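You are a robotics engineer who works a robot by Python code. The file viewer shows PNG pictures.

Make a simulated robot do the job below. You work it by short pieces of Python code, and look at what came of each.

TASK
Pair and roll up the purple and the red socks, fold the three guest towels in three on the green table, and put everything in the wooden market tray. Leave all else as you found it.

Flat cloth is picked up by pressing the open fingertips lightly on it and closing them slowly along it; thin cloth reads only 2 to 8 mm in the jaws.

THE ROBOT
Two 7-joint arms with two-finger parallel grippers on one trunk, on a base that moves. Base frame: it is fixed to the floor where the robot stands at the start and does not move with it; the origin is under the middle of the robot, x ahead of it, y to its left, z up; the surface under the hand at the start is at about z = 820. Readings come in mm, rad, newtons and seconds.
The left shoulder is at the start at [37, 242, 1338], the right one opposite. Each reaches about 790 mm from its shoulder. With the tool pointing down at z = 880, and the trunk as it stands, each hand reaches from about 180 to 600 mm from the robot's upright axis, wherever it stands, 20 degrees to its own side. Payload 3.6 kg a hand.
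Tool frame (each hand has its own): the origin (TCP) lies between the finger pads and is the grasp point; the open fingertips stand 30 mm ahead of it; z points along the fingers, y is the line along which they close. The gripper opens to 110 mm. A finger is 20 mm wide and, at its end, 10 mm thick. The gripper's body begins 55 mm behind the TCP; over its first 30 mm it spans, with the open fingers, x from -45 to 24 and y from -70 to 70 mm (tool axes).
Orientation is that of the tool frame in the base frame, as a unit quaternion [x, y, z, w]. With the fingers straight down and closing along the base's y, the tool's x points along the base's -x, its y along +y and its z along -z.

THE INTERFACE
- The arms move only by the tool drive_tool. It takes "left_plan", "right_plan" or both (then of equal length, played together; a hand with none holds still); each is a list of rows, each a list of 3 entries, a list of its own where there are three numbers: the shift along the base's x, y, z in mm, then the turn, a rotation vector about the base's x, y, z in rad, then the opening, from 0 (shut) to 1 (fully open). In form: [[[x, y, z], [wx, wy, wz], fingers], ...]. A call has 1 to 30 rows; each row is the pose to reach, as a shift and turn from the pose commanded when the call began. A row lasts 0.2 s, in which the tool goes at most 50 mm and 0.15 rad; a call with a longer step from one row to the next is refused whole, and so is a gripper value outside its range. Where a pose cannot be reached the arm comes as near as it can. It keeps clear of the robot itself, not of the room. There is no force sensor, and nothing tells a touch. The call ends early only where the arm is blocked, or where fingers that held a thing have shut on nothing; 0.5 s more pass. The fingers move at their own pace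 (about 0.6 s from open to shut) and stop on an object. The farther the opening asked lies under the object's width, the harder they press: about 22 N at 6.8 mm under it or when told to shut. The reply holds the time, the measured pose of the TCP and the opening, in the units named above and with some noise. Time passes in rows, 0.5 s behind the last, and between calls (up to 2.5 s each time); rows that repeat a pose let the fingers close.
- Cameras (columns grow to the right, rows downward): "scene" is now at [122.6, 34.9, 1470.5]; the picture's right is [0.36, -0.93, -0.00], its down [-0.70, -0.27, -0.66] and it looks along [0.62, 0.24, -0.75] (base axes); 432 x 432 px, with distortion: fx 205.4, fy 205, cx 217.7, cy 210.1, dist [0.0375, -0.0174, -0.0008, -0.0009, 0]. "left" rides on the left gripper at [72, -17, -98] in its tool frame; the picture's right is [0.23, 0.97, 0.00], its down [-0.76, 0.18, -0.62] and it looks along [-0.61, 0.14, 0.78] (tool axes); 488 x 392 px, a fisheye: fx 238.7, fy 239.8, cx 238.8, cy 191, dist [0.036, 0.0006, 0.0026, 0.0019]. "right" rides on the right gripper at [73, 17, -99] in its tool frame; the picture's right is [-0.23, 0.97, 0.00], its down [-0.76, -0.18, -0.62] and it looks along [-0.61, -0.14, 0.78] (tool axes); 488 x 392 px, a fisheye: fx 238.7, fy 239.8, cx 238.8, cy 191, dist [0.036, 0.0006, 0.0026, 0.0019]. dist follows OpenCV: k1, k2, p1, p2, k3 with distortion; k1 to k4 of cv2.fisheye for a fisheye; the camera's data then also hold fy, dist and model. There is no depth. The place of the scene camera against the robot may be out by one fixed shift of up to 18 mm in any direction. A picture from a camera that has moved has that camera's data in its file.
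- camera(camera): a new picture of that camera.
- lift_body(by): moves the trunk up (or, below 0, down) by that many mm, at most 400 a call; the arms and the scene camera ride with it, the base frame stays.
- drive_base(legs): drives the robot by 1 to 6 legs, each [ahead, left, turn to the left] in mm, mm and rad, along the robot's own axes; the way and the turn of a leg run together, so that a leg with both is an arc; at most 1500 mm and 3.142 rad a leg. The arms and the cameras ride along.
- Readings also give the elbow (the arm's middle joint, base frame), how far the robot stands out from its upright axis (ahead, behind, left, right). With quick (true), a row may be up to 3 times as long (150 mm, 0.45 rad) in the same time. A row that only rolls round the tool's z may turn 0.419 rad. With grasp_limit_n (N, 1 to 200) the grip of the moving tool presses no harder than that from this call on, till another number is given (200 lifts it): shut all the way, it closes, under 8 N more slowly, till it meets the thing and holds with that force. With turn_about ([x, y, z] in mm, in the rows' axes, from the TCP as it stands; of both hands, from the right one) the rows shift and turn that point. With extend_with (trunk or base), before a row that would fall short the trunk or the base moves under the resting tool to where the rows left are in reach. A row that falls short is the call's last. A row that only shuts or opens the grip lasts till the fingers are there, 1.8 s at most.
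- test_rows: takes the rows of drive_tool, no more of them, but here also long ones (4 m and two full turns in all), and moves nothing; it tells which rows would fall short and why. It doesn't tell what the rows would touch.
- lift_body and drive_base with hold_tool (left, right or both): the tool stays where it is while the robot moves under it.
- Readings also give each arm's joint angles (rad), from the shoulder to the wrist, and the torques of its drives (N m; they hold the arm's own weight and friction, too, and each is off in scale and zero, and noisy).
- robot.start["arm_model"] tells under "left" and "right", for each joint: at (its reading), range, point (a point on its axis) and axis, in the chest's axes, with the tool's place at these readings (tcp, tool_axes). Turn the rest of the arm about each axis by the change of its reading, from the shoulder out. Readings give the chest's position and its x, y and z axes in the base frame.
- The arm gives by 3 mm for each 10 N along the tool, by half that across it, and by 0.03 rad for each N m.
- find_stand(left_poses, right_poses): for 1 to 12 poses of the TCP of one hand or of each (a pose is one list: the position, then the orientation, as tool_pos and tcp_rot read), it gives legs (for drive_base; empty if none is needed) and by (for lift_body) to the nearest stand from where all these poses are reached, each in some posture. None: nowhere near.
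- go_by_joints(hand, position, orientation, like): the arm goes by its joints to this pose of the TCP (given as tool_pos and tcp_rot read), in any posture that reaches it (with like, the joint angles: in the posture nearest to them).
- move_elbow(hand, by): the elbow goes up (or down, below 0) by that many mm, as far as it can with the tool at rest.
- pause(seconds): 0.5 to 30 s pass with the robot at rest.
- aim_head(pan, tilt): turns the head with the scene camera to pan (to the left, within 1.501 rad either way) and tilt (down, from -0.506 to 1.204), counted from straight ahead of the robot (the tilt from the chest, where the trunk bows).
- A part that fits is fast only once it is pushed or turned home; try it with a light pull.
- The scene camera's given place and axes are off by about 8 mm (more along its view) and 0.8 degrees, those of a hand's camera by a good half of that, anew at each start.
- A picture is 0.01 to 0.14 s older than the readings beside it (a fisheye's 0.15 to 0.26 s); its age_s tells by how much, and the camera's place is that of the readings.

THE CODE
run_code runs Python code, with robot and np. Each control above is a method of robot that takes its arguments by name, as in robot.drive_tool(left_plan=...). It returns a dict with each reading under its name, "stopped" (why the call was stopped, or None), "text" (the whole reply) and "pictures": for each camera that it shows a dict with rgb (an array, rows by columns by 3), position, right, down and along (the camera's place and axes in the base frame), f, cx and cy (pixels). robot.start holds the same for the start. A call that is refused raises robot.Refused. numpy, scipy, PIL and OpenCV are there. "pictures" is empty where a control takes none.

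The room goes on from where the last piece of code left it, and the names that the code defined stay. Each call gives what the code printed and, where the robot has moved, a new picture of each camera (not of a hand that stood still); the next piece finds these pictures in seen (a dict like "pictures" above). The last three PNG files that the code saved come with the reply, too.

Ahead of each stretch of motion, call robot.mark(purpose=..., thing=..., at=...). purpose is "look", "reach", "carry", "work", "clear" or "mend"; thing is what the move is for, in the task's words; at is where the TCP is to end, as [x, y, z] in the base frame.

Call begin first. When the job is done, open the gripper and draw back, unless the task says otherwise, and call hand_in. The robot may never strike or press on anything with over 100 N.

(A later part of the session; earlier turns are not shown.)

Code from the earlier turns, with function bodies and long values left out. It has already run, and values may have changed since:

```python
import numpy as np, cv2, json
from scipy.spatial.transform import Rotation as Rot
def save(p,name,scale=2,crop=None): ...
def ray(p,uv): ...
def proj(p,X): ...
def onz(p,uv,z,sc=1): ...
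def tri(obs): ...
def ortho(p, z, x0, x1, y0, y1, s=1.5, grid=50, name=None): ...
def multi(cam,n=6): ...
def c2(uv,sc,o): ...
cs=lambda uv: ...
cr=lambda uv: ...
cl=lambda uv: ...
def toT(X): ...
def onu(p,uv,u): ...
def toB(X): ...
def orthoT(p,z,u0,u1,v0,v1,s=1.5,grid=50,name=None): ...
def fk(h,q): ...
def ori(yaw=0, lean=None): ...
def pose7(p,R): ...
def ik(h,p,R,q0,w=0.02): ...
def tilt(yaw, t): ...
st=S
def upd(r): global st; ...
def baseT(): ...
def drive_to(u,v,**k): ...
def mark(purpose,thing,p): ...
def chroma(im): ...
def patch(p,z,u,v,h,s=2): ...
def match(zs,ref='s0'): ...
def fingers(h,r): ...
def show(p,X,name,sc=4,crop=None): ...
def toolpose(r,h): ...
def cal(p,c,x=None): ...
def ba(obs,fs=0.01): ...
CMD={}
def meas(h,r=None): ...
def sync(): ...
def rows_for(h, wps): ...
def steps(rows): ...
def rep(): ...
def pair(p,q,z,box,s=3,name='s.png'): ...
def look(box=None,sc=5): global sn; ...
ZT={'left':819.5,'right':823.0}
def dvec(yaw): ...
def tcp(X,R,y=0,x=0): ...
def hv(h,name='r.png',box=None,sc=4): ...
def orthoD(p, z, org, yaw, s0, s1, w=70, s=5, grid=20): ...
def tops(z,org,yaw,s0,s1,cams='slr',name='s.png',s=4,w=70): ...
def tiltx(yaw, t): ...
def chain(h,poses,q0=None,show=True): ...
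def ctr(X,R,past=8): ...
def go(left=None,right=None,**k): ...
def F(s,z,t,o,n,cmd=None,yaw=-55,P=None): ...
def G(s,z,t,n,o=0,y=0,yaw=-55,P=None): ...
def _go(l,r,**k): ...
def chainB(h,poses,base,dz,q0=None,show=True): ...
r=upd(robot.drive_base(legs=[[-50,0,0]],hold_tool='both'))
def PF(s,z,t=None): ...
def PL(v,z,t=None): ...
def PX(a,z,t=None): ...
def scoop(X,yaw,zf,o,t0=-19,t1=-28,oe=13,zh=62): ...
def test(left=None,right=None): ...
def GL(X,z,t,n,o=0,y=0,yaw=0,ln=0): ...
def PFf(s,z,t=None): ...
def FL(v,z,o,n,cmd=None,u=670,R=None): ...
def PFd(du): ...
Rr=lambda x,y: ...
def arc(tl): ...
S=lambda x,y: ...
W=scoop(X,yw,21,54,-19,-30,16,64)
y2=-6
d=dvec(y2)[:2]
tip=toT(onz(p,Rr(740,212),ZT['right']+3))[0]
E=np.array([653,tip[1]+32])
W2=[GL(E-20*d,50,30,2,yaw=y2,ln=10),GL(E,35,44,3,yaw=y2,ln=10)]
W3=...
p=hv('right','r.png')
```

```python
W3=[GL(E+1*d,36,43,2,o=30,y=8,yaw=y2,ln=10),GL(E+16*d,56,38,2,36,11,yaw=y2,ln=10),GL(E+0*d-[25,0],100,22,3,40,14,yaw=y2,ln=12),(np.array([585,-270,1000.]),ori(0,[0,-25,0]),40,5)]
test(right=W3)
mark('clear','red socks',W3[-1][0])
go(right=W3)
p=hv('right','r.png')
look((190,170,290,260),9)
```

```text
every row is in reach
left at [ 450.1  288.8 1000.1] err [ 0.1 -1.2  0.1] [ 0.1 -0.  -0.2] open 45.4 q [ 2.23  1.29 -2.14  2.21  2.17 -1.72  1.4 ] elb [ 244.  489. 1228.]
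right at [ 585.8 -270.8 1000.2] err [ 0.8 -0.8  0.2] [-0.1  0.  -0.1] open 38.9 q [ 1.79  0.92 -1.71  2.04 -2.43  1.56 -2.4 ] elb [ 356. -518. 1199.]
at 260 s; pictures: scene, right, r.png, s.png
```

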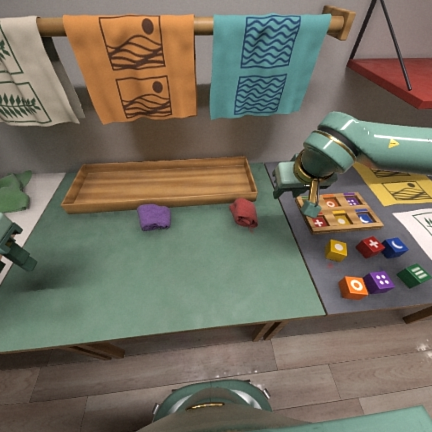

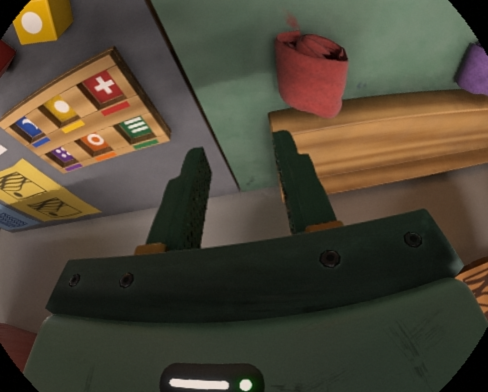

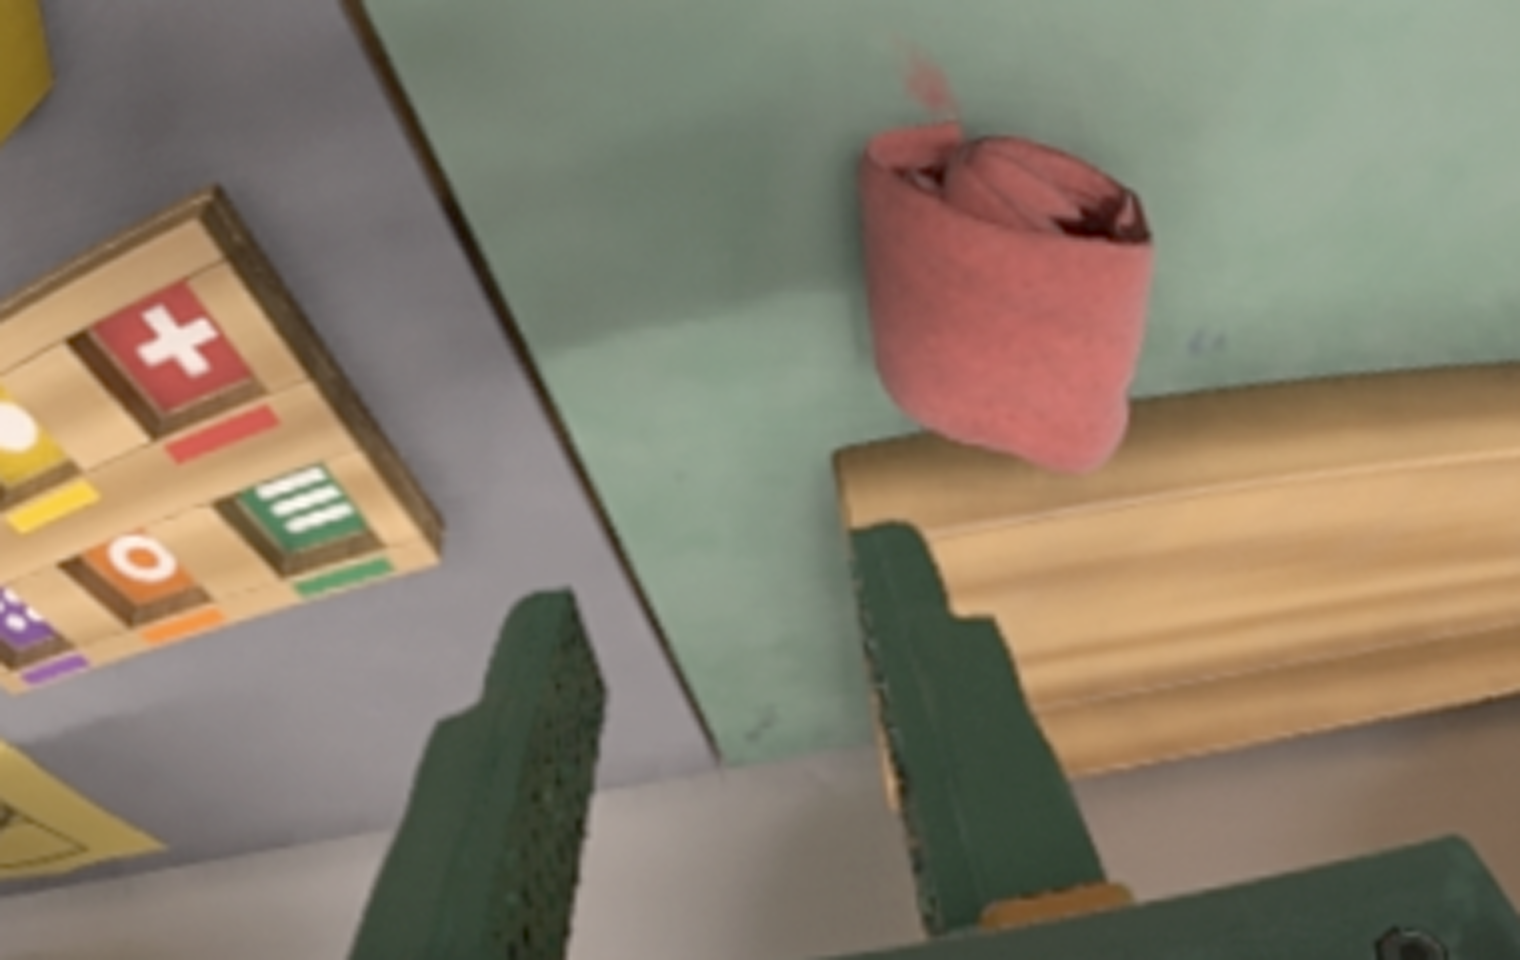

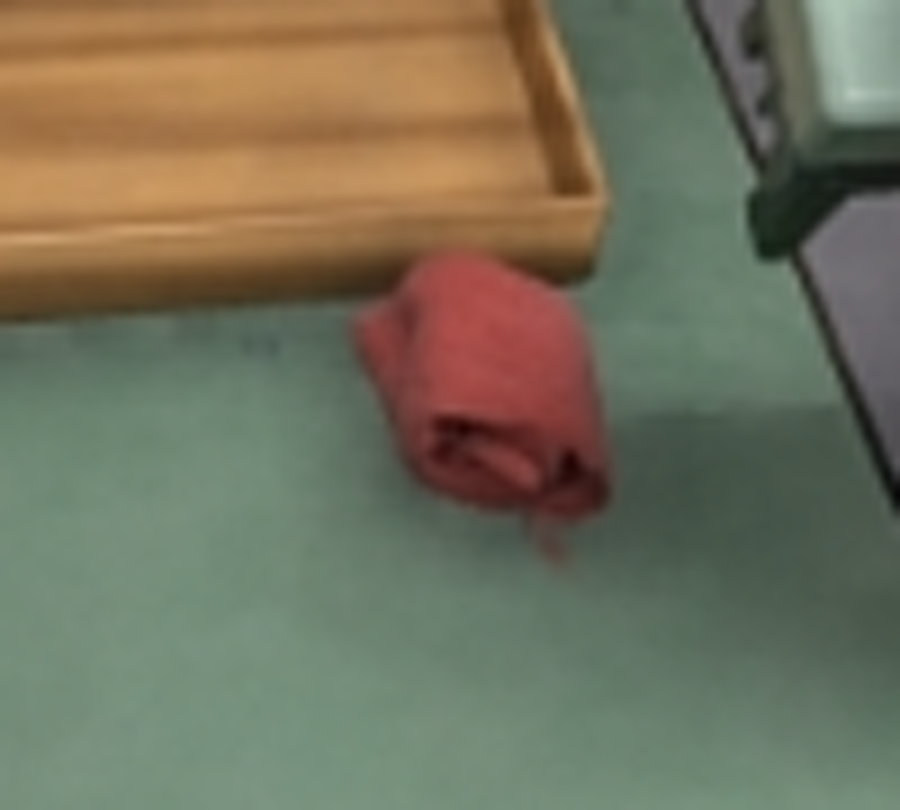

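```python
am=robot.start['arm_model']
SG={'left':1,'right':-1}
def TR(h,th,al=30,yaw=0):
    th=np.radians(th);al=np.radians(al);f=np.array([np.cos(th),0,np.sin(th)]);w=np.array([0,-SG[h],0.])
    z=np.cos(al)*f+np.sin(al)*w;x=np.cos(al)*w-np.sin(al)*f
    return Rot.from_euler('z',yaw,degrees=True).as_matrix()@np.c_[x,np.cross(z,x),z]
def TP(h,u,v,z,th,al=30,up=0,yaw=0):
    # fingertip point; up>0: the point lies that far toward the upper/far finger from the jaw centre
    R=TR(h,th,al,yaw);return tcp([u,v,z],R,-SG[h]*up),R
def dense(poses,n=4):
    out=[poses[0]]
    for (p0,R0),(p1,R1) in zip(poses,poses[1:]):
        w=Rot.from_matrix(R1@R0.T).as_rotvec()
        for t in np.arange(1,n+1)/n: out.append((p0+(p1-p0)*t,Rot.from_rotvec(w*t).as_matrix()@R0))
    return out
def sim(h,poses,base,dz,q0=None,n=5):
    q=np.array(st[h+'_joint angles']) if q0 is None else q0
    D=dense(poses,n)
    for i,pp in enumerate(D):
        q=chainB(h,[pp],base,dz,q,show=(i%n==0))
    return q
SEQ=[(730,1040,10),(800,1105,30),(660,1130,10),(560,1330,-20),(470,1420,-40),(330,1240,-55),(600,965,-55),(500,845,-55),(345,830,-35),(430,950,-60),(580,850,-100)]
for ub,dz in((40,-100),):
  for h in('right','left'):
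    b0=baseT()[0];sh=np.array([ub-b0[0],-b0[1],dz+150])
    P=[(CMD[h][0]+sh,CMD[h][1])]+[TP(h,u,SG[h]*100,z,th) for u,z,th in SEQ]
    sim(h,P,(ub,0),dz);print()
```

```text
r [ 556. -224. 1050.] [ 1.76  0.89 -1.71  2.   -2.41  1.54 -2.41] err 0.0 0.0 elbow [ 321. -466. 1249.]
r [ 704. -115. 1035.] [ 0.69  0.38 -0.66  1.4  -2.65 -0.05 -1.5 ] err 0.0 0.0 elbow [ 284. -340. 1001.]
r [ 778. -115. 1092.] [ 1.03  0.21 -0.8   0.75 -2.63 -0.72 -1.22] err 0.0 0.0 elbow [ 361. -285. 1065.]
r [ 634. -115. 1125.] [ 0.52  0.37 -0.43  1.9  -2.84  0.43 -1.63] err 0.0 0.0 elbow [ 245. -343.  977.]
r [ 536. -115. 1339.] [ 1.57  0.77 -0.83  2.21 -2.6   1.51 -1.02] err 0.0 0.0 elbow [ 341. -445. 1230.]
r [ 450. -115. 1437.] [ 2.03  0.67 -0.8   1.98 -2.24  1.99 -1.08] err 0.0 0.0 elbow [ 338. -419. 1343.]
r [ 315. -115. 1261.] [ 1.84  0.76 -0.74  2.49 -1.96  2.01 -0.58] err 25.2 6.6 elbow [ 337. -441. 1295.]
r [ 585. -115.  986.] [ 1.38  0.8  -1.56  1.86 -2.35  0.81 -0.72] err 0.0 0.0 elbow [ 330. -446. 1167.]
r [ 485. -115.  866.] [ 0.67  0.81 -1.16  2.   -2.84  0.87 -0.76] err 0.0 0.0 elbow [ 235. -450. 1044.]
r [ 324. -115.  845.] [-0.65  0.06 -0.15  2.25 -2.66  0.72 -2.29] err 0.0 0.0 elbow [ -92. -256.  991.]
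r [ 417. -115.  972.] [ 0.58  0.88 -0.88  2.43 -2.84  1.39 -0.86] err 0.0 0.0 elbow [ 218. -467. 1052.]
r [ 585. -115.  876.] [ 1.04  0.37 -0.98  1.05 -2.21  1.69 -1.58] err 0.0 0.0 elbow [ 352. -331. 1070.]

l [ 422.  336. 1050.] [ 2.2   1.27 -2.15  2.17  2.17 -1.71  1.37] err 0.0 0.0 elbow [ 212.  532. 1281.]
l [ 704.  115. 1035.] [ 0.69  0.38 -0.67  1.4   0.56  0.06  1.52] err 0.0 0.0 elbow [ 284.  341. 1002.]
l [ 778.  115. 1092.] [ 1.06  0.23 -0.9   0.75  0.28  0.73  1.48] err 0.0 0.0 elbow [ 364.  291. 1071.]
l [ 634.  115. 1125.] [ 0.52  0.36 -0.42  1.9   0.53 -0.43  1.7 ] err 0.0 0.0 elbow [244. 340. 975.]
l [ 536.  115. 1339.] [ 1.29  0.46 -0.43  2.21  1.47 -1.95  2.94] err 0.0 0.0 elbow [ 376.  368. 1153.]
l [ 450.  115. 1437.] [ 2.95  0.81 -1.97  1.98  2.36 -1.07  2.83] err 0.0 0.0 elbow [ 184.  449. 1457.]
l [ 315.  115. 1261.] [ 2.95  1.01 -2.03  2.49  2.46 -1.01  2.98] err 23.9 9.2 elbow [ 172.  491. 1413.]
l [585. 115. 986.] [ 0.55  0.2  -0.27  1.86  1.19 -1.78  2.43] err 0.0 0.0 elbow [259. 295. 970.]
l [485. 115. 866.] [ 0.1   0.23 -0.28  2.    0.95 -1.41  2.17] err 0.0 0.0 elbow [126. 305. 931.]
l [324. 115. 845.] [-0.59  0.32 -0.32  2.25  0.5  -0.55  1.66] err 0.0 0.0 elbow [-69. 331. 990.]
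l [417. 115. 972.] [ 0.14  0.3  -0.29  2.43  1.24 -1.98  2.74] err 0.0 0.0 elbow [138. 327. 937.]
l [585. 115. 876.] [ 0.84  0.12 -0.35  1.05  1.61 -2.14  2.68] err 0.0 0.0 elbow [ 330.  269. 1023.]
at 260 s; pictures: none, as the robot has not moved
```

```python
def tst(h,poses):
    w=[(p,R,40,1) for p,R in poses]
    return robot.test_rows(**{h+'_plan':rows_for(h,w)})['text']
b0=baseT()[0]
def rel(P,ub,vb=0): return [(p+[b0[0]-ub,b0[1]-vb,0],R) for p,R in P]
for al in (15,30):
  for h in('right','left'):
    A=[(730,1040,15),(800,1105,30),(690,1130,25),(640,1350,10),(630,1590,0),(520,1400,-25)]
    B=[(330,1240,-50),(600,965,-50),(500,845,-55),(345,830,-35),(430,950,-55),(580,850,-85)]
    P=rel([TP(h,u,SG[h]*100,z,th,al) for u,z,th in A],90)+rel([TP(h,u,SG[h]*100,z,th,al) for u,z,th in B],-40)
    try: print(al,h,tst(h,P))
    except Exception as e: print(al,h,e)
```

```text
15 right right hand would fall short: row 1, 2, 3, 4, 5, 6, 10, 11 (row 1: joint 5 at its end (1 is at the shoulder); short by 81.0 mm and 0.96 rad; another posture of the arm reaches the last pose; with extend_with the robot looks for a place from which the rows are in reach)
15 left left hand would fall short: row 6, 7, 8, 9 (row 6: joint 6, 7 at its end (1 is at the shoulder); short by 132.0 mm and 0.314 rad; another posture of the arm reaches the last pose; with extend_with the robot looks for a place from which the rows are in reach)
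30 right right hand would fall short: row 4, 5, 6, 7, 8, 9, 10, 11 (row 4: joint 5 at its end (1 is at the shoulder); short by 118.0 mm and 0.157 rad; another posture of the arm reaches the last pose; with extend_with the robot looks for a place from which the rows are in reach)
30 left left hand would fall short: row 7, 8 (row 7: joint 1, 7 at its end (1 is at the shoulder); short by 101.0 mm and 0.297 rad; another posture of the arm reaches the last pose; with extend_with the robot looks for a place from which the rows are in reach)
at 260 s; pictures: scene
```

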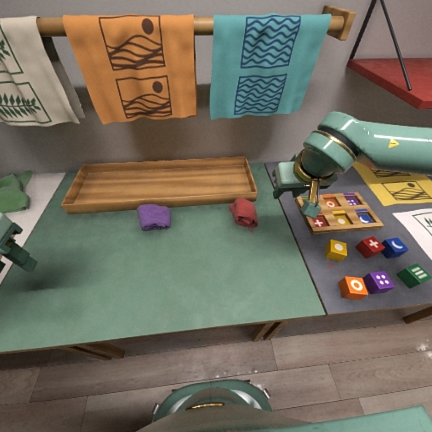

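```python
def rod(a,t):
    K=np.array([[0,-a[2],a[1]],[a[2],0,-a[0]],[-a[1],a[0],0]]);return np.eye(3)+np.sin(t)*K+(1-np.cos(t))*K@K
def sp1(a,u,v):
    u=u-a*(a@u);v=v-a*(a@v);return np.arctan2(a@np.cross(u,v),u@v)
def sp2(a,b,u,v):
    c=a@b;al=(c*(b@u)-a@v)/(c*c-1);be=(c*(a@v)-b@u)/(c*c-1);n=np.cross(a,b)
    g=(u@u-al*al-be*be-2*al*be*c)/(n@n)
    if g<0: return []
    return [(sp1(a,z,v),sp1(b,u,z)) for z in (al*a+be*b+s*np.sqrt(g)*n for s in(1,-1))]
AM={}
for h in SG:
    m=am[h];ax=np.array(m['axis']);ax/=np.linalg.norm(ax,axis=1)[:,None];T0=np.array(m['tool_axes']).T
    AM[h]=dict(q=np.array(m['at']),ax=ax,pt=np.array(m['point']),lim=np.array(m['range']),tcp=np.array(m['tcp']),T0=Rot.from_matrix(T0).as_matrix())
def wrapq(q,lim):
    mid=lim.mean(1);return (q-mid+np.pi)%(2*np.pi)-np.pi+mid
def allik(h,p,R,J3):
    m=AM[h];a=m['ax'];ps=m['pt'][1];pw0=m['pt'][5];p4=m['pt'][3]
    Rr_=R@m['T0'].T;pw=p+Rr_@(pw0-m['tcp'])
    u=pw0-p4;v=ps-p4;dd=np.linalg.norm(pw-ps);d2=dd**2-(a[3]@(u-v))**2
    up=u-a[3]*(a[3]@u);vp=v-a[3]*(a[3]@v);c=(up@up+vp@vp-d2)/(2*np.linalg.norm(up)*np.linalg.norm(vp))
    if abs(c)>1: return []
    t0=sp1(a[3],u,v);out=[]
    for s in(1,-1):
        d4=t0+s*np.arccos(c);q4=(m['q'][3]+d4+np.pi)%(2*np.pi)-np.pi
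        if not m['lim'][3,0]<q4<m['lim'][3,1] or q4<0.3: continue
        R4=rod(a[3],d4);x4=p4+R4@u-ps
        for j3 in J3:
            d3=j3-m['q'][2];R3=rod(a[2],d3)
            for d1,d2_ in sp2(a[0],a[1],R3@x4,pw-ps):
                R123=rod(a[0],d1)@rod(a[1],d2_)@R3;Rw=(R123@R4).T@Rr_
                for d5,d6 in sp2(a[4],a[5],a[6],Rw@a[6]):
                    R7=(rod(a[4],d5)@rod(a[5],d6)).T@Rw;e=np.cross(a[6],[1,0,0]);d7=sp1(a[6],e,R7@e)
                    q=wrapq(m['q']+[d1,d2_,d3,d4,d5,d6,d7],m['lim'])
                    mg=np.minimum(q-m['lim'][:,0],m['lim'][:,1]-q)
                    if mg.min()>0: out.append((q,ps+R123@(p4-ps)))
    return out
def chest(base,dz):
    bow=0.046-dz*0.000665;return np.array([base[0]+19-dz*0.24,base[1],1338.7+dz]),Rot.from_rotvec([0,bow,0]).as_matrix()
def sols(h,p,R,base,dz,J3=np.arange(-2.4,0.61,0.1)):
    c,C=chest(base,dz);return [(q,C@e+c) for q,e in allik(h,C.T@(p-c),C.T@R,J3)]
c=toT(st['chest position']);print(c,chest(b0,-149)[0])
for h in SG:
    S_=sols(h,*CMD[h],b0,-149);qq=np.array(st[h+'_joint angles'])
    print(len(S_),min(S_,key=lambda s:np.abs(s[0]-qq).sum())[0].round(2),qq)
print(AM['left']['lim'])
```

```text
[ 123.   -46.2 1189.7] [ 123.26  -46.4  1189.7 ]
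49 [ 2.2   1.31 -2.1   2.21  2.17 -1.74  1.41] [ 2.232  1.29  -2.138  2.211  2.168 -1.724  1.401]
40 [ 1.78  0.91 -1.7   2.05 -2.44  1.56 -2.4 ] [ 1.791  0.915 -1.707  2.044 -2.431  1.56  -2.4  ]
[[-1.15192  2.96706]
 [-0.40143  2.56563]
 [-2.56563  2.56563]
 [ 0.03491  2.51327]
 [-2.86234  2.86234]
 [-2.86234  2.86234]
 [-3.00197  3.00197]]
at 260 s; pictures: none, as the robot has not moved
```

```python
def TR(h,th,al=30,yaw=0,cam=1):
    th=np.radians(th);al=np.radians(al);f=np.array([np.cos(th),0,np.sin(th)]);w=np.array([0,-SG[h],0.])
    z=np.cos(al)*f+np.sin(al)*w;x=cam*(np.cos(al)*w-np.sin(al)*f)
    return Rot.from_euler('z',yaw,degrees=True).as_matrix()@np.c_[x,np.cross(z,x),z]
def TP(h,u,v,z,th,al=30,up=0,yaw=0,cam=1):
    R=TR(h,th,al,yaw,cam);return tcp([u,v,z],R,-SG[h]*up*cam),R
def plan(h,poses,dz=-150,n=4,step=0.55,show=True,base=(0,0)):
    D=dense(poses,n);lim=AM[h]['lim'];prev=None;hist=[]
    for i,(p,R) in enumerate(D):
        S_=[s for s in sols(h,p,R,base,dz) if s[1][2]>930 and SG[h]*(s[1][1]-base[1])>200]
        if not S_: print(h,'no ik at',i/n);return
        Q=np.array([s[0] for s in S_]);mg=np.minimum(Q-lim[:,0],lim[:,1]-Q)[:,[0,1,2,4,5,6]].min(1)
        c=0.3*np.maximum(0,0.6-mg)**2*10+0.5*np.maximum(0,0.6-np.abs(Q[:,5]))
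        if prev is None: cost=c;bp=None
        else:
            dq=np.abs(Q[:,None]-prev[0][None]);M=(dq**2).sum(2)+prev[1][None]+1e4*(dq.max(2)>step)
            bp=M.argmin(1);cost=M.min(1)+c
        prev=(Q,cost);hist.append((S_,bp,mg))
    k=prev[1].argmin();tot=prev[1][k];path=[]
    for S_,bp,mg in hist[::-1]:
        path.append((S_[k],mg[k]));k=bp[k] if bp is not None else None
    path=path[::-1]
    print(h,'cost',round(tot,2),'min margin',round(min(m for _,m in path),2))
    if show:
        for i,((q,e),m) in enumerate(path):
            if i%n==0: print('  ',D[i][0].round(),q.round(2),e.round(),round(m,2))
    return [s[0] for s,_ in path]
import time
A=[(730,1040,15),(800,1105,30),(690,1130,25),(640,1350,10),(630,1590,0),(520,1400,-25)]
B=[(330,1240,-50),(600,965,-50),(500,845,-55),(345,830,-35),(430,950,-55),(580,850,-80)]
t0=time.time()
for al in (10,30):
  for cam in (1,-1):
    for h in('right','left'):
        P=[TP(h,u-90,SG[h]*100,z,th,al,cam=cam) for u,z,th in A]+[TP(h,u+20,SG[h]*100,z,th,al,cam=cam) for u,z,th in B]
        print(al,cam,end=' ');plan(h,P,show=False,n=6)
print(time.time()-t0)
```

```text
10 1 right cost 20053.43 min margin 0.0
10 1 left cost 20053.45 min margin 0.0
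10 -1 right cost 3.15 min margin 0.44
10 -1 left cost 3.15 min margin 0.44
30 1 right cost 20049.72 min margin 0.02
30 1 left cost 20049.67 min margin 0.02
30 -1 right cost 3.39 min margin 0.57
30 -1 left cost 3.39 min margin 0.57
11.238046646118164
at 260 s; pictures: none, as the robot has not moved
```

```python
for al in (5,20):
  for h in('right','left'):
    P=[TP(h,u-90,SG[h]*100,z,th,al,cam=-1) for u,z,th in A]+[TP(h,u+20,SG[h]*100,z,th,al,cam=-1) for u,z,th in B]
    print(al,end=' ');Q=plan(h,P,n=6)
```

```text
5 right cost 3.46 min margin 0.39
   [ 611. -103. 1032.] [ 1.45  0.51 -1.9   1.77 -0.19 -1.69  0.95] [ 347. -371. 1102.] 0.67
   [ 684. -103. 1090.] [ 1.52  0.38 -1.9   1.38 -0.4  -1.57  1.11] [ 366. -332. 1118.] 0.67
   [ 573. -103. 1117.] [ 1.57  0.57 -1.9   1.98 -0.17 -1.87  0.92] [ 348. -386. 1136.] 0.67
   [ 521. -103. 1345.] [ 2.01  0.64 -1.4   2.24  0.82 -1.87  0.47] [ 329. -405. 1267.] 0.96
   [ 510. -103. 1590.] [ 2.38  0.34 -1.    1.45  1.36 -1.84 -0.15] [ 304. -322. 1384.] 0.59
   [ 403. -103. 1413.] [ 2.41  0.54 -1.1   2.03  2.21 -2.35  0.67] [ 283. -379. 1376.] 0.51
   [ 331. -103. 1263.] [ 2.57  0.64 -1.4   2.35  2.46 -1.93  0.78] [ 245. -406. 1391.] 0.39
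   [ 601. -103.  988.] [ 1.69  0.54 -1.7   1.77  1.23 -1.37  0.21] [ 356. -378. 1174.] 0.87
   [ 503. -103.  869.] [ 1.36  0.6  -1.7   1.98  0.98 -1.5   0.43] [ 329. -394. 1087.] 0.87
   [ 341. -103.  847.] [ 0.92  0.61 -1.9   2.36  0.35 -2.14  0.93] [ 257. -398.  985.] 0.67
   [ 433. -103.  974.] [ 1.23  0.62 -1.3   2.36  1.39 -2.15  0.65] [ 316. -402. 1066.] 0.72
   [ 595. -103.  879.] [ 1.26  0.33 -1.2   1.28  1.56 -1.75 -0.19] [ 352. -318. 1062.] 0.73
5 left cost 3.45 min margin 0.39
   [ 611.  103. 1032.] [ 1.45  0.51 -1.9   1.77 -0.19 -1.69  0.95] [ 347.  371. 1102.] 0.67
   [ 684.  103. 1090.] [ 1.52  0.38 -1.9   1.38 -0.4  -1.57  1.11] [ 366.  332. 1118.] 0.67
   [ 573.  103. 1117.] [ 1.57  0.57 -1.9   1.98 -0.17 -1.87  0.92] [ 348.  386. 1136.] 0.67
   [ 521.  103. 1345.] [ 2.01  0.64 -1.4   2.24  0.82 -1.86  0.47] [ 329.  405. 1267.] 0.96
   [ 510.  103. 1590.] [ 2.38  0.34 -1.    1.45  1.36 -1.84 -0.15] [ 304.  322. 1384.] 0.59
   [ 403.  103. 1413.] [ 2.41  0.54 -1.1   2.04  2.21 -2.35  0.67] [ 283.  379. 1376.] 0.52
   [ 331.  103. 1263.] [ 2.57  0.64 -1.4   2.35  2.46 -1.93  0.78] [ 245.  406. 1391.] 0.39
   [601. 103. 988.] [ 1.69  0.54 -1.7   1.77  1.23 -1.37  0.21] [ 356.  378. 1174.] 0.87
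   [503. 103. 869.] [ 1.36  0.6  -1.7   1.98  0.98 -1.5   0.42] [ 329.  394. 1087.] 0.87
   [341. 103. 847.] [ 0.92  0.61 -1.9   2.36  0.35 -2.14  0.93] [257. 398. 986.] 0.67
   [433. 103. 974.] [ 1.23  0.63 -1.3   2.36  1.39 -2.14  0.65] [ 315.  402. 1066.] 0.72
   [595. 103. 879.] [ 1.26  0.33 -1.2   1.28  1.56 -1.75 -0.19] [ 351.  318. 1062.] 0.73
20 right cost 3.06 min margin 0.54
   [ 613. -110. 1033.] [ 1.46  0.66 -1.9   1.79 -0.54 -1.27  0.92] [ 327. -411. 1111.] 0.67
   [ 686. -110. 1091.] [ 1.54  0.5  -1.9   1.4  -0.77 -1.25  1.15] [ 354. -368. 1125.] 0.67
   [ 574. -110. 1118.] [ 1.58  0.73 -1.9   2.   -0.51 -1.4   0.83] [ 321. -430. 1144.] 0.67
   [ 522. -110. 1345.] [ 2.    0.84 -1.4   2.27  0.66 -1.31  0.2 ] [ 294. -454. 1256.] 0.96
   [ 512. -110. 1590.] [ 2.42  0.5  -1.1   1.47  1.51 -1.44 -0.39] [ 284. -369. 1381.] 0.55
   [ 404. -110. 1412.] [ 2.38  0.73 -1.1   2.09  2.03 -1.85  0.28] [ 263. -430. 1351.] 0.59
   [ 332. -110. 1262.] [ 2.35  0.83 -1.2   2.43  2.32 -1.76  0.59] [ 253. -454. 1331.] 0.54
   [ 602. -110.  987.] [ 1.59  0.69 -1.6   1.78  1.2  -1.03 -0.11] [ 331. -418. 1152.] 0.97
   [ 504. -110.  868.] [ 1.26  0.76 -1.6   1.99  0.86 -1.07  0.11] [ 294. -437. 1077.] 0.97
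   [ 342. -110.  846.] [ 0.74  0.87 -1.7   2.39 -0.09 -1.44  0.52] [ 196. -461.  998.] 0.87
   [ 434. -110.  973.] [ 1.03  0.8  -1.1   2.4   1.2  -1.67  0.22] [ 265. -447. 1046.] 1.19
   [ 595. -110.  878.] [ 1.18  0.44 -1.1   1.31  1.64 -1.53 -0.44] [ 334. -350. 1048.] 0.84
20 left cost 3.06 min margin 0.54
   [ 613.  110. 1033.] [ 1.46  0.66 -1.9   1.79 -0.54 -1.27  0.92] [ 327.  411. 1111.] 0.67
   [ 686.  110. 1091.] [ 1.54  0.5  -1.9   1.4  -0.77 -1.25  1.16] [ 354.  368. 1125.] 0.67
   [ 574.  110. 1118.] [ 1.58  0.74 -1.9   2.   -0.51 -1.4   0.84] [ 321.  430. 1144.] 0.67
   [ 522.  110. 1345.] [ 2.    0.84 -1.4   2.27  0.66 -1.31  0.2 ] [ 294.  454. 1256.] 0.96
   [ 512.  110. 1590.] [ 2.42  0.5  -1.1   1.47  1.51 -1.44 -0.39] [ 284.  369. 1381.] 0.55
   [ 404.  110. 1412.] [ 2.38  0.73 -1.1   2.09  2.03 -1.85  0.28] [ 263.  430. 1351.] 0.59
   [ 332.  110. 1262.] [ 2.35  0.83 -1.2   2.43  2.32 -1.76  0.59] [ 253.  454. 1331.] 0.54
   [602. 110. 987.] [ 1.59  0.69 -1.6   1.78  1.2  -1.02 -0.11] [ 331.  418. 1152.] 0.97
   [504. 110. 868.] [ 1.26  0.77 -1.6   1.99  0.86 -1.07  0.11] [ 294.  437. 1077.] 0.97
   [342. 110. 846.] [ 0.74  0.87 -1.7   2.39 -0.09 -1.44  0.52] [196. 461. 998.] 0.87
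   [434. 110. 973.] [ 1.03  0.8  -1.1   2.4   1.2  -1.67  0.22] [ 265.  448. 1047.] 1.19
   [595. 110. 878.] [ 1.18  0.44 -1.1   1.31  1.64 -1.53 -0.44] [ 333.  350. 1048.] 0.84
at 260 s; pictures: none, as the robot has not moved
```

```python
AL=20
def TP(h,u,v,z,th,al=None,up=0,yaw=0,cam=-1):
    R=TR(h,th,AL if al is None else al,yaw,cam);return tcp([u,v,z],R,-SG[h]*up*cam),R
h='right';c,C=chest(b0,-149);q0=np.array(st['right_joint angles'])
for tgt in [(b0[0]+620,b0[1]-105,1040,20),(b0[0]+560,b0[1]-105,1060,15)]:
    pT,RT_=TP(h,*tgt)
    S_=[s for s in sols(h,pT,RT_,b0,-149) if s[0][5]<0]
    q1=min(S_,key=lambda s:np.abs(s[0]-[1.46,0.66,-1.8,1.79,-0.54,-1.27,0.92]).sum())[0];print(pT.round(),q1.round(2))
    for t in np.linspace(0,1,9):
        P,Q,pts,_=fk(h,q0+(q1-q0)*t);P=C@P+c;Q=C@Q
        print(round(t,2),'tip',(P+30*Q[:,2]).round(),'cam',(P+Q@[73,17,-99]).round(),'wrist',(P-135*Q[:,2]).round(),'z',Q[:,2].round(2))
```

```text
[ 662. -162. 1030.] [ 1.34  0.69 -1.8   1.8  -0.7  -1.29  0.89]
Traceback (most recent call last):
  File "code97", line 10, in <module>
    P,Q,pts,_=fk(h,q0+(q1-q0)*t);P=C@P+c;Q=C@Q
              ~~^^^^^^^^^^^^^^^^
  File "code6", line 13, in fk
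    a=np.array(m['axis'][i]);a=a/np.linalg.norm(a);p=np.array(m['point'][i])
               ~^^^^^^^^
KeyError: 'axis'
at 260 s; pictures: none, as the robot has not moved
```

```python
for h in SG:
    for k in am[h]:
        if k not in AM[h]: AM[h][k]=am[h][k]
h='right'
for tgt in [(b0[0]+620,b0[1]-105,1040,20),(b0[0]+560,b0[1]-105,1060,15)]:
    pT,RT_=TP(h,*tgt)
    S_=[s for s in sols(h,pT,RT_,b0,-149) if s[0][5]<0]
    q1=min(S_,key=lambda s:np.abs(s[0]-[1.46,0.66,-1.8,1.79,-0.54,-1.27,0.92]).sum())[0];print(pT.round(),q1.round(2))
    for t in np.linspace(0,1,9):
        P,Q,pts,_=fk(h,q0+(q1-q0)*t);P=C@P+c;Q=C@Q
        print(round(t,2),'tip',(P+30*Q[:,2]).round(),'cam',(P+Q@[73,17,-99]).round(),'wrist',(P-190*Q[:,2]).round(),'z',Q[:,2].round(2))
```

```text
[ 662. -162. 1030.] [ 1.34  0.69 -1.8   1.8  -0.7  -1.29  0.89]
0.0 tip [ 598. -272.  974.] cam [ 478. -255. 1061.] wrist [ 505. -272. 1174.] z [ 0.42 -0.   -0.91]
0.12 tip [ 594. -206.  955.] cam [ 482. -203. 1054.] wrist [ 510. -266. 1149.] z [ 0.38  0.28 -0.88]
0.25 tip [ 586. -142.  954.] cam [ 491. -161. 1067.] wrist [ 514. -261. 1124.] z [ 0.33  0.54 -0.77]
0.38 tip [584. -91. 970.] cam [ 510. -138. 1091.] wrist [ 515. -255. 1099.] z [ 0.31  0.75 -0.58]
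0.5 tip [593. -59. 998.] cam [ 541. -141. 1110.] wrist [ 515. -250. 1073.] z [ 0.35  0.87 -0.34]
0.62 tip [ 614.  -50. 1025.] cam [ 574. -166. 1110.] wrist [ 513. -244. 1047.] z [ 0.46  0.88 -0.1 ]
0.75 tip [ 643.  -66. 1045.] cam [ 600. -203. 1086.] wrist [ 509. -238. 1021.] z [0.61 0.78 0.11]
0.88 tip [ 671. -102. 1049.] cam [ 610. -238. 1043.] wrist [ 502. -233.  995.] z [0.77 0.59 0.25]
1.0 tip [ 689. -152. 1040.] cam [ 604. -264.  991.] wrist [ 494. -227.  969.] z [0.88 0.34 0.32]
[ 601. -162. 1053.] [ 1.35  0.81 -1.8   2.12 -0.51 -1.37  0.72]
0.0 tip [ 598. -272.  974.] cam [ 478. -255. 1061.] wrist [ 505. -272. 1174.] z [ 0.42 -0.   -0.91]
0.12 tip [ 579. -199.  956.] cam [ 469. -203. 1056.] wrist [ 501. -266. 1150.] z [ 0.36  0.3  -0.88]
0.25 tip [ 556. -130.  960.] cam [ 463. -160. 1073.] wrist [ 495. -260. 1128.] z [ 0.28  0.59 -0.76]
0.38 tip [539. -76. 986.] cam [ 470. -137. 1103.] wrist [ 487. -254. 1105.] z [ 0.23  0.81 -0.54]
0.5 tip [ 538.  -45. 1023.] cam [ 493. -140. 1129.] wrist [ 478. -248. 1084.] z [ 0.27  0.92 -0.28]
0.62 tip [ 554.  -40. 1057.] cam [ 522. -165. 1133.] wrist [ 468. -242. 1063.] z [ 0.39  0.92 -0.03]
0.75 tip [ 582.  -60. 1078.] cam [ 546. -201. 1111.] wrist [ 456. -237. 1043.] z [0.57 0.8  0.16]
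0.88 tip [ 611. -100. 1078.] cam [ 552. -237. 1069.] wrist [ 443. -232. 1024.] z [0.76 0.6  0.24]
1.0 tip [ 629. -152. 1060.] cam [ 540. -264. 1019.] wrist [ 429. -227. 1007.] z [0.91 0.34 0.24]
at 260 s; pictures: none, as the robot has not moved
```

```python
h='right'
pT,RT_=TP(h,b0[0]+615,b0[1]-112,1045,22)
S_=[s for s in sols(h,pT,RT_,b0,-149) if s[0][5]<0]
q1=min(S_,key=lambda s:np.abs(s[0]-[1.46,0.66,-1.9,1.79,-0.6,-1.27,0.92]).sum())[0];print(q1.round(2))
p7=pose7(pT,RT_)
mark('reach','guest towels',pT)
r=upd(robot.go_by_joints(hand='right',position=p7[:3],orientation=p7[3:],like=[float(x) for x in q1]));print(r['text'][:300])
CMD['right']=(pT,RT_);rep()
```

```text
[ 1.4   0.7  -1.9   1.81 -0.68 -1.37  0.97]
Traceback (most recent call last):
  File "code99", line 7, in <module>
    r=upd(robot.go_by_joints(hand='right',position=p7[:3],orientation=p7[3:],like=[float(x) for x in q1]));print(r['text'][:300])
          ~~~~~~~~~~~~~~~~~~^^^^^^^^^^^^^^^^^^^^^^^^^^^^^^^^^^^^^^^^^^^^^^^^^^^^^^^^^^^^^^^^^^^^^^^^^^^^^
Refused: it found no way there; nothing moved
at 260 s; pictures: scene
```

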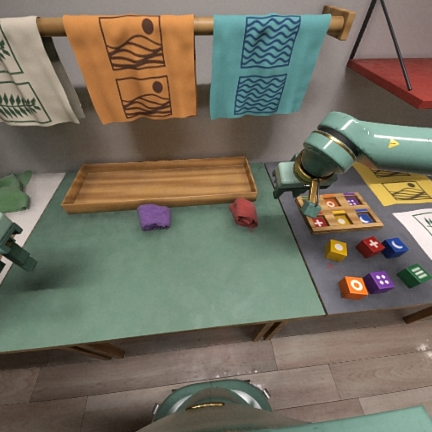

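```python
def gbj(h,pT,RT_,like,dz=-149):
    b=baseT()[0]
    S_=[s for s in sols(h,pT,RT_,b,dz) if s[0][5]*like[5]>0]
    q1=min(S_,key=lambda s:np.abs(s[0]-like).sum())[0];print(q1.round(2))
    p7=pose7(pT,RT_)
    r=upd(robot.go_by_joints(hand=h,position=p7[:3],orientation=p7[3:],like=[float(x) for x in q1]));print(r['text'][:200])
    CMD[h]=(pT,RT_);rep()
for tgt in [(b0[0]+590,b0[1]-112,1075,12),(b0[0]+560,b0[1]-130,1080,0)]:
    pT,RT_=TP('right',*tgt)
    try:
        mark('reach','guest towels',pT)
        gbj('right',pT,RT_,[1.5,0.75,-1.8,1.9,-0.4,-1.27,0.8]);break
    except robot.Refused as e: print(tgt,e)
```

```text
[ 1.45  0.81 -1.8   2.08 -0.41 -1.27  0.71]
(np.float64(658.5), np.float64(-158.4), 1075, 12) it found no way there; nothing moved
[ 1.55  0.94 -1.8   2.29 -0.09 -1.25  0.58]
t: 263.2
left_tool_pos: [374.3, 381.9, 1000.3]
left_tcp_rot: [-0.111, 0.994, 0.001, 0.0]
left_opening: 45.4
left_joint angles: [2.236, 1.29, -2.138, 2.213, 2.169, -1.728, 1.403]
left_joint torques: [1
left at [ 450.1  288.7 1000.3] err [ 0.1 -1.3  0.3] [ 0.1 -0.  -0.2] open 45.4 q [ 2.24  1.29 -2.14  2.21  2.17 -1.73  1.4 ] elb [ 244.  489. 1227.]
right at [ 601.  -186.4 1080.2] err [0.7 0.3 0.2] [-0.1 -0.  -0.1] open 38.9 q [ 1.48  0.95 -1.71  2.29 -0.08 -1.23  0.52] elb [ 341. -524. 1134.]
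at 263 s; pictures: scene, right
```

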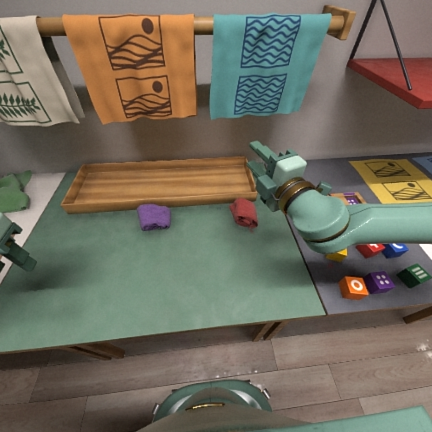

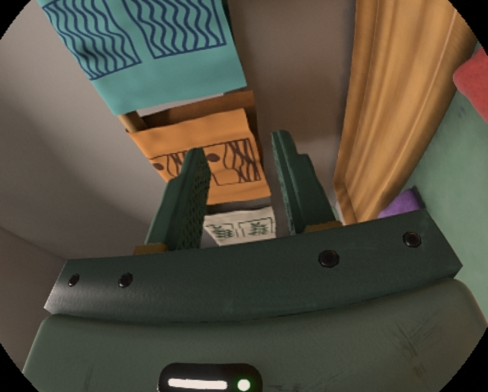

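```python
pr=cal(multi('right',4),'r');ps=cal(multi('scene',6),'s')
def gam(im,g=0.7): return (255*(im/255.)**g).astype(np.uint8)
save(gam(pr['rgb'][0:260,20:320]),'r.png',5)
save(gam(ps['rgb'][0:140,0:360],0.9),'s.png',4)
for h in('right','left'):
    A=[(730,1040,20),(800,1105,30),(640,1110,28),(620,1350,10),(630,1590,0),(520,1400,-25)]
    B=[(330,1240,-50),(600,965,-50),(500,845,-50),(345,830,-35),(430,950,-55),(580,850,-80)]
    P=rel([TP(h,u,SG[h]*100,z,th) for u,z,th in A],90)+rel([TP(h,u,SG[h]*100,z,th) for u,z,th in B],-20)
    print(h,tst(h,P))
```

```text
right every row is in reach
left every row is in reach
at 263 s; pictures: scene, r.png, s.png
```

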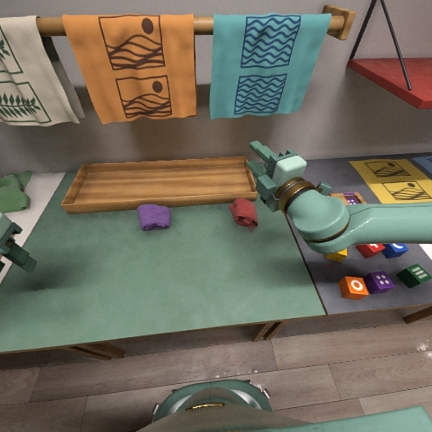

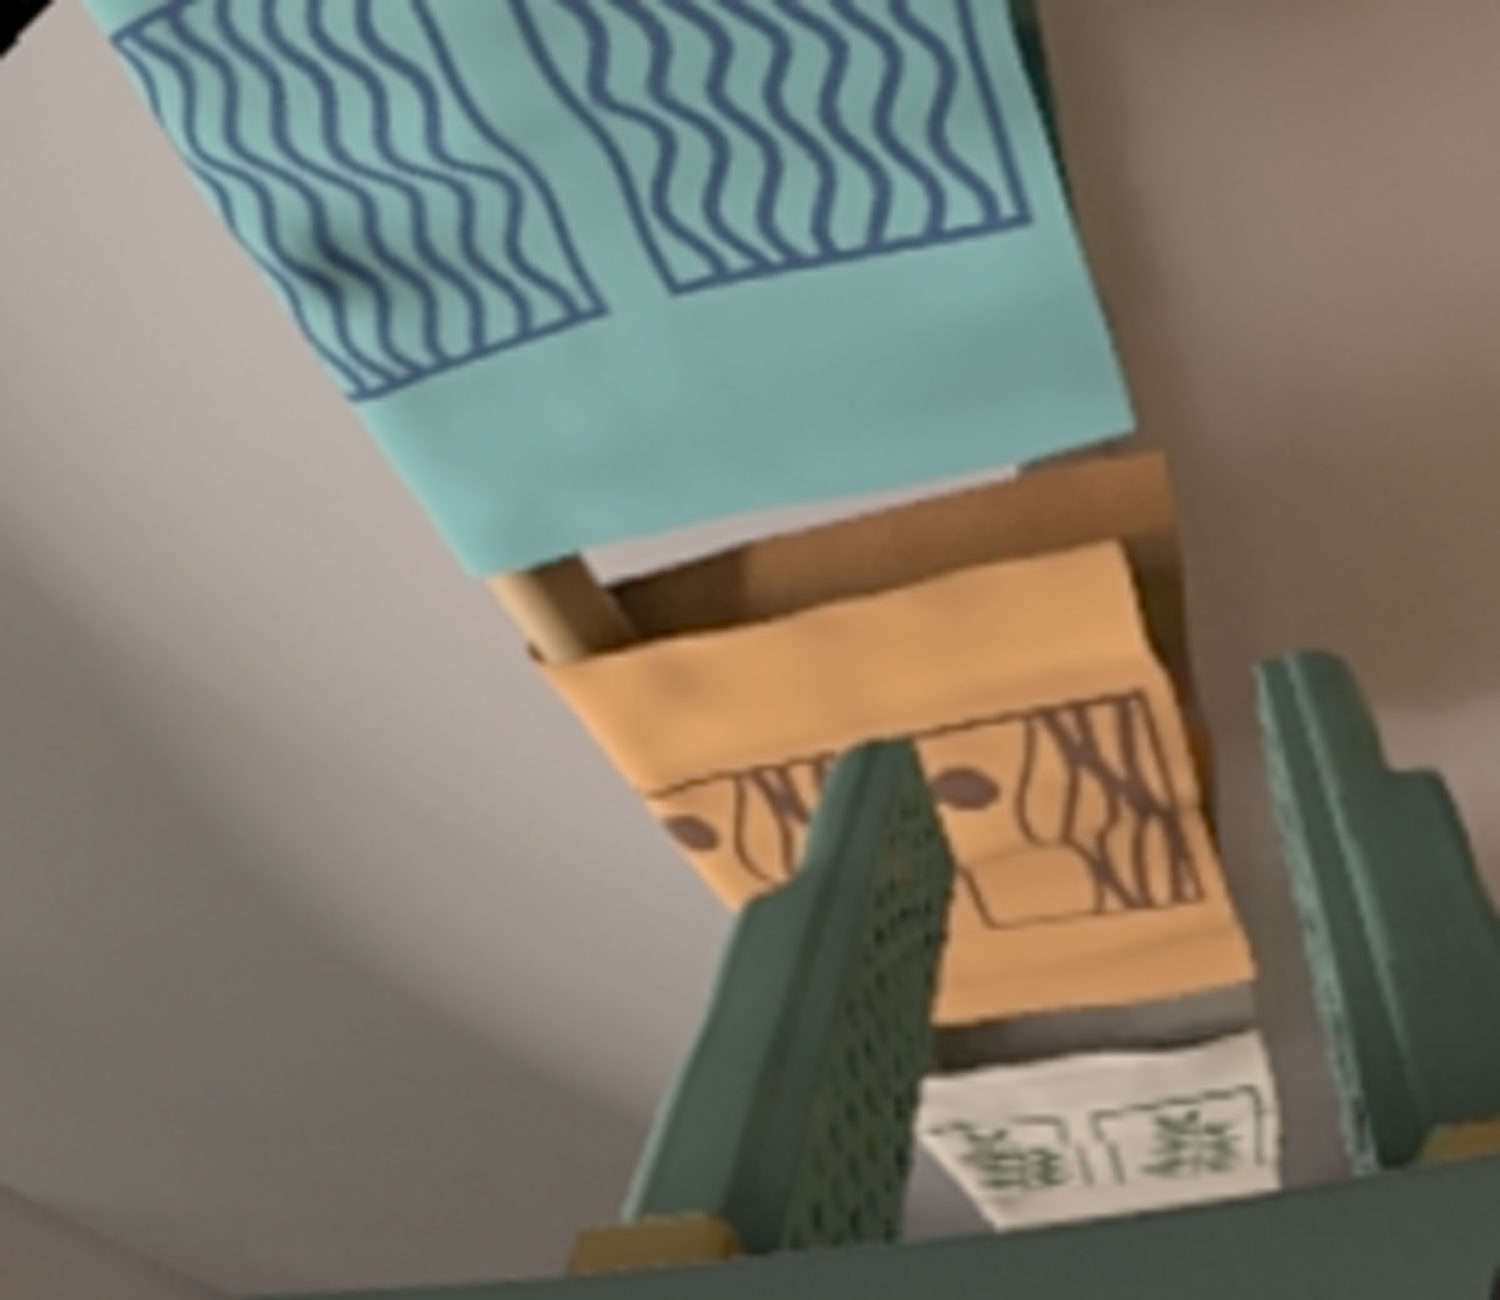

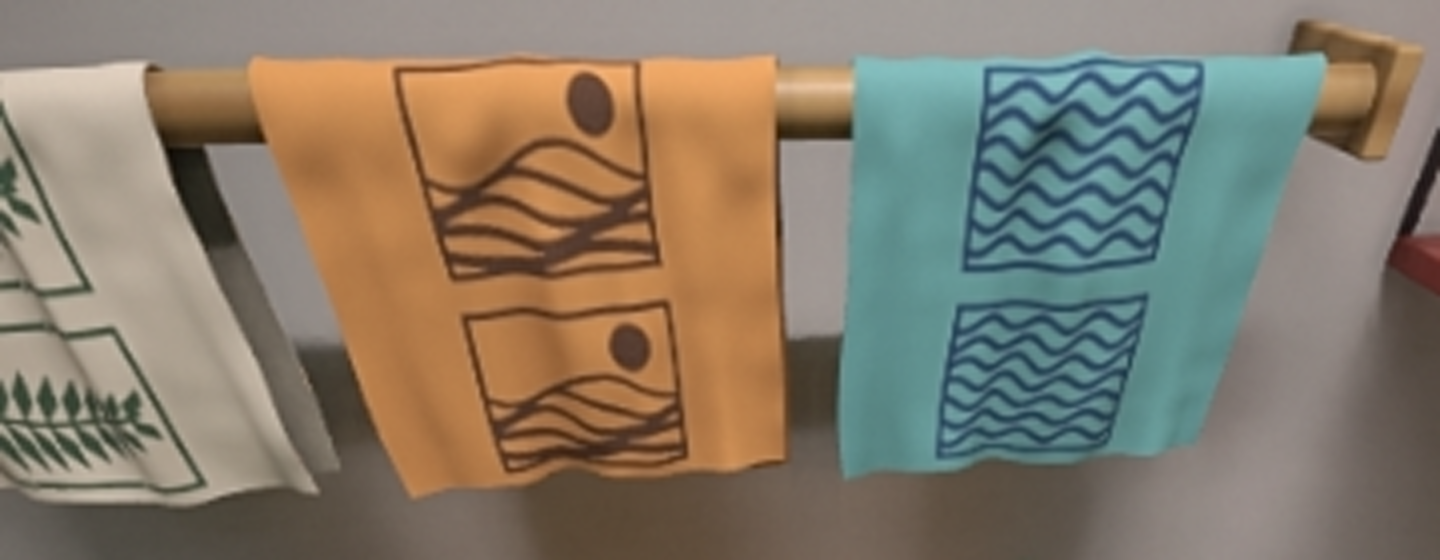

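```python
def cp(x,y,sc,x0=0,y0=0): return (x0+(x+.5)/sc-.5,y0+(y+.5)/sc-.5)
def tr2(*obs):
    X,e=tri([(p,uv,1) for p,uv in obs]);return toT(X).round(0),e
for nm,a,b in [('teal L',(845,480),(1135,428)),('teal print L low',(938,458),(1030,220)),('teal print L2 top',(958,306),(675,293)),('teal top L',(857,57),(480,578)),('or R',(783,458),(1117,541)),('or back R',(789,458),(1163,452)),('or L',(413,498),(1255,976)),('or print R low',(686,458),(1143,692)),('or print L low',(507,470),(1202,900)),('white R',(318,493),(1258,1033))]:
    print(nm,tr2((ps,cp(*a,4)),(pr,cp(*b,5,20,0))))
for u in (780,790,800): print('teal R',onu(ps,cp(1198,442,4),u).round(0),'print R low',onu(ps,cp(1110,450,4),u).round(0))
```

```text
teal L (array([ 805., -104., 1071.]), [3.1, 3.1])
teal print L low (array([ 804., -167., 1084.]), [2.2, 2.2])
teal print L2 top (array([ 810., -173., 1170.]), [1.2, 1.2])
teal top L (array([ 820., -110., 1275.]), [2.5, 2.5])
or R (array([ 812.,  -62., 1084.]), [3.2, 3.2])
or back R (array([ 848.,  -65., 1067.]), [2.1, 2.1])
or L (array([ 805.,  184., 1069.]), [5.8, 5.8])
or print R low (array([ 812.,    3., 1087.]), [4.7, 4.7])
or print L low (array([ 807.,  119., 1084.]), [4.9, 4.9])
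white R (array([ 807.,  242., 1073.]), [6.0, 6.0])
teal R [ 780. -335. 1097.] print R low [ 780. -276. 1094.]
teal R [ 790. -340. 1093.] print R low [ 790. -280. 1090.]
teal R [ 800. -345. 1088.] print R low [ 800. -284. 1085.]
at 263 s; pictures: none, as the robot has not moved
```

```python
mark('reach','guest towels',TP('left',735,-140,1050,28)[0])
r=drive_to(100,-208);print(r['stopped'],baseT());sync()
WL=[(*TP('left',600,-10,1010,-25),50,8),(*TP('left',735,-135,1055,28),50,8)]
WR=[(*TP('right',690,-325,1065,14),45,8),(*TP('right',735,-320,1062,28),50,8)]
test(left=WL,right=WR)
print(steps(rows_for('left',WL)),steps(rows_for('right',WR)))
```

```text
None (array([ 103. , -210.8]), 0.0079)
left hand would fall short: row 1 (row 1: joint 4 at its end (1 is at the shoulder); short by 75.0 mm and 0.977 rad; another posture of the arm reaches the last pose; with extend_with the robot looks for a place from which the rows are in reach)
(np.float64(30.7), np.float64(0.36)) (np.float64(8.1), np.float64(0.041))
at 265 s; pictures: scene, right, left
```

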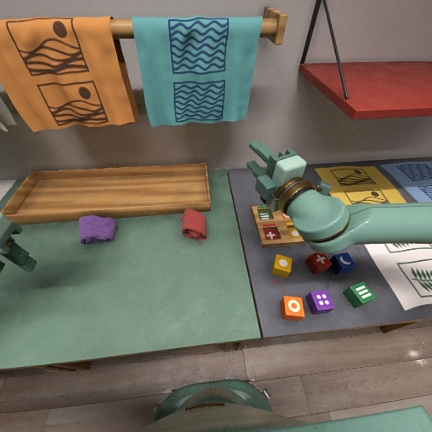

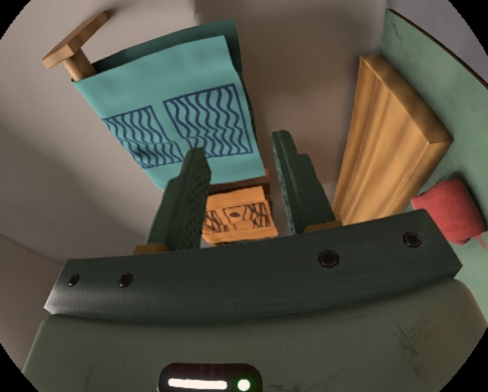

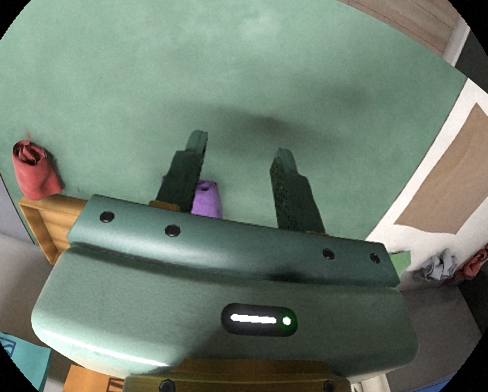

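```python
pr2=cal(multi('right',4),'r');ps2=cal(multi('scene',6),'s')
save(gam(pr2['rgb'][0:240,40:340]),'r.png',5)
save(gam(ps2['rgb'][0:140,0:360],0.9),'s.png',4)
WL=[(*TP('left',735,-135,1055,28),50,18)]
test(left=WL);print(steps(rows_for('left',WL)))
WL=[(*TP('left',660,-40,1010,-25),50,10),(*TP('left',735,-135,1055,28),50,8)]
test(left=WL);print(steps(rows_for('left',WL)))
```

```text
every row is in reach
(np.float64(28.5), np.float64(0.218))
every row is in reach
(np.float64(29.5), np.float64(0.288))
at 265 s; pictures: scene, r.png, s.png
```

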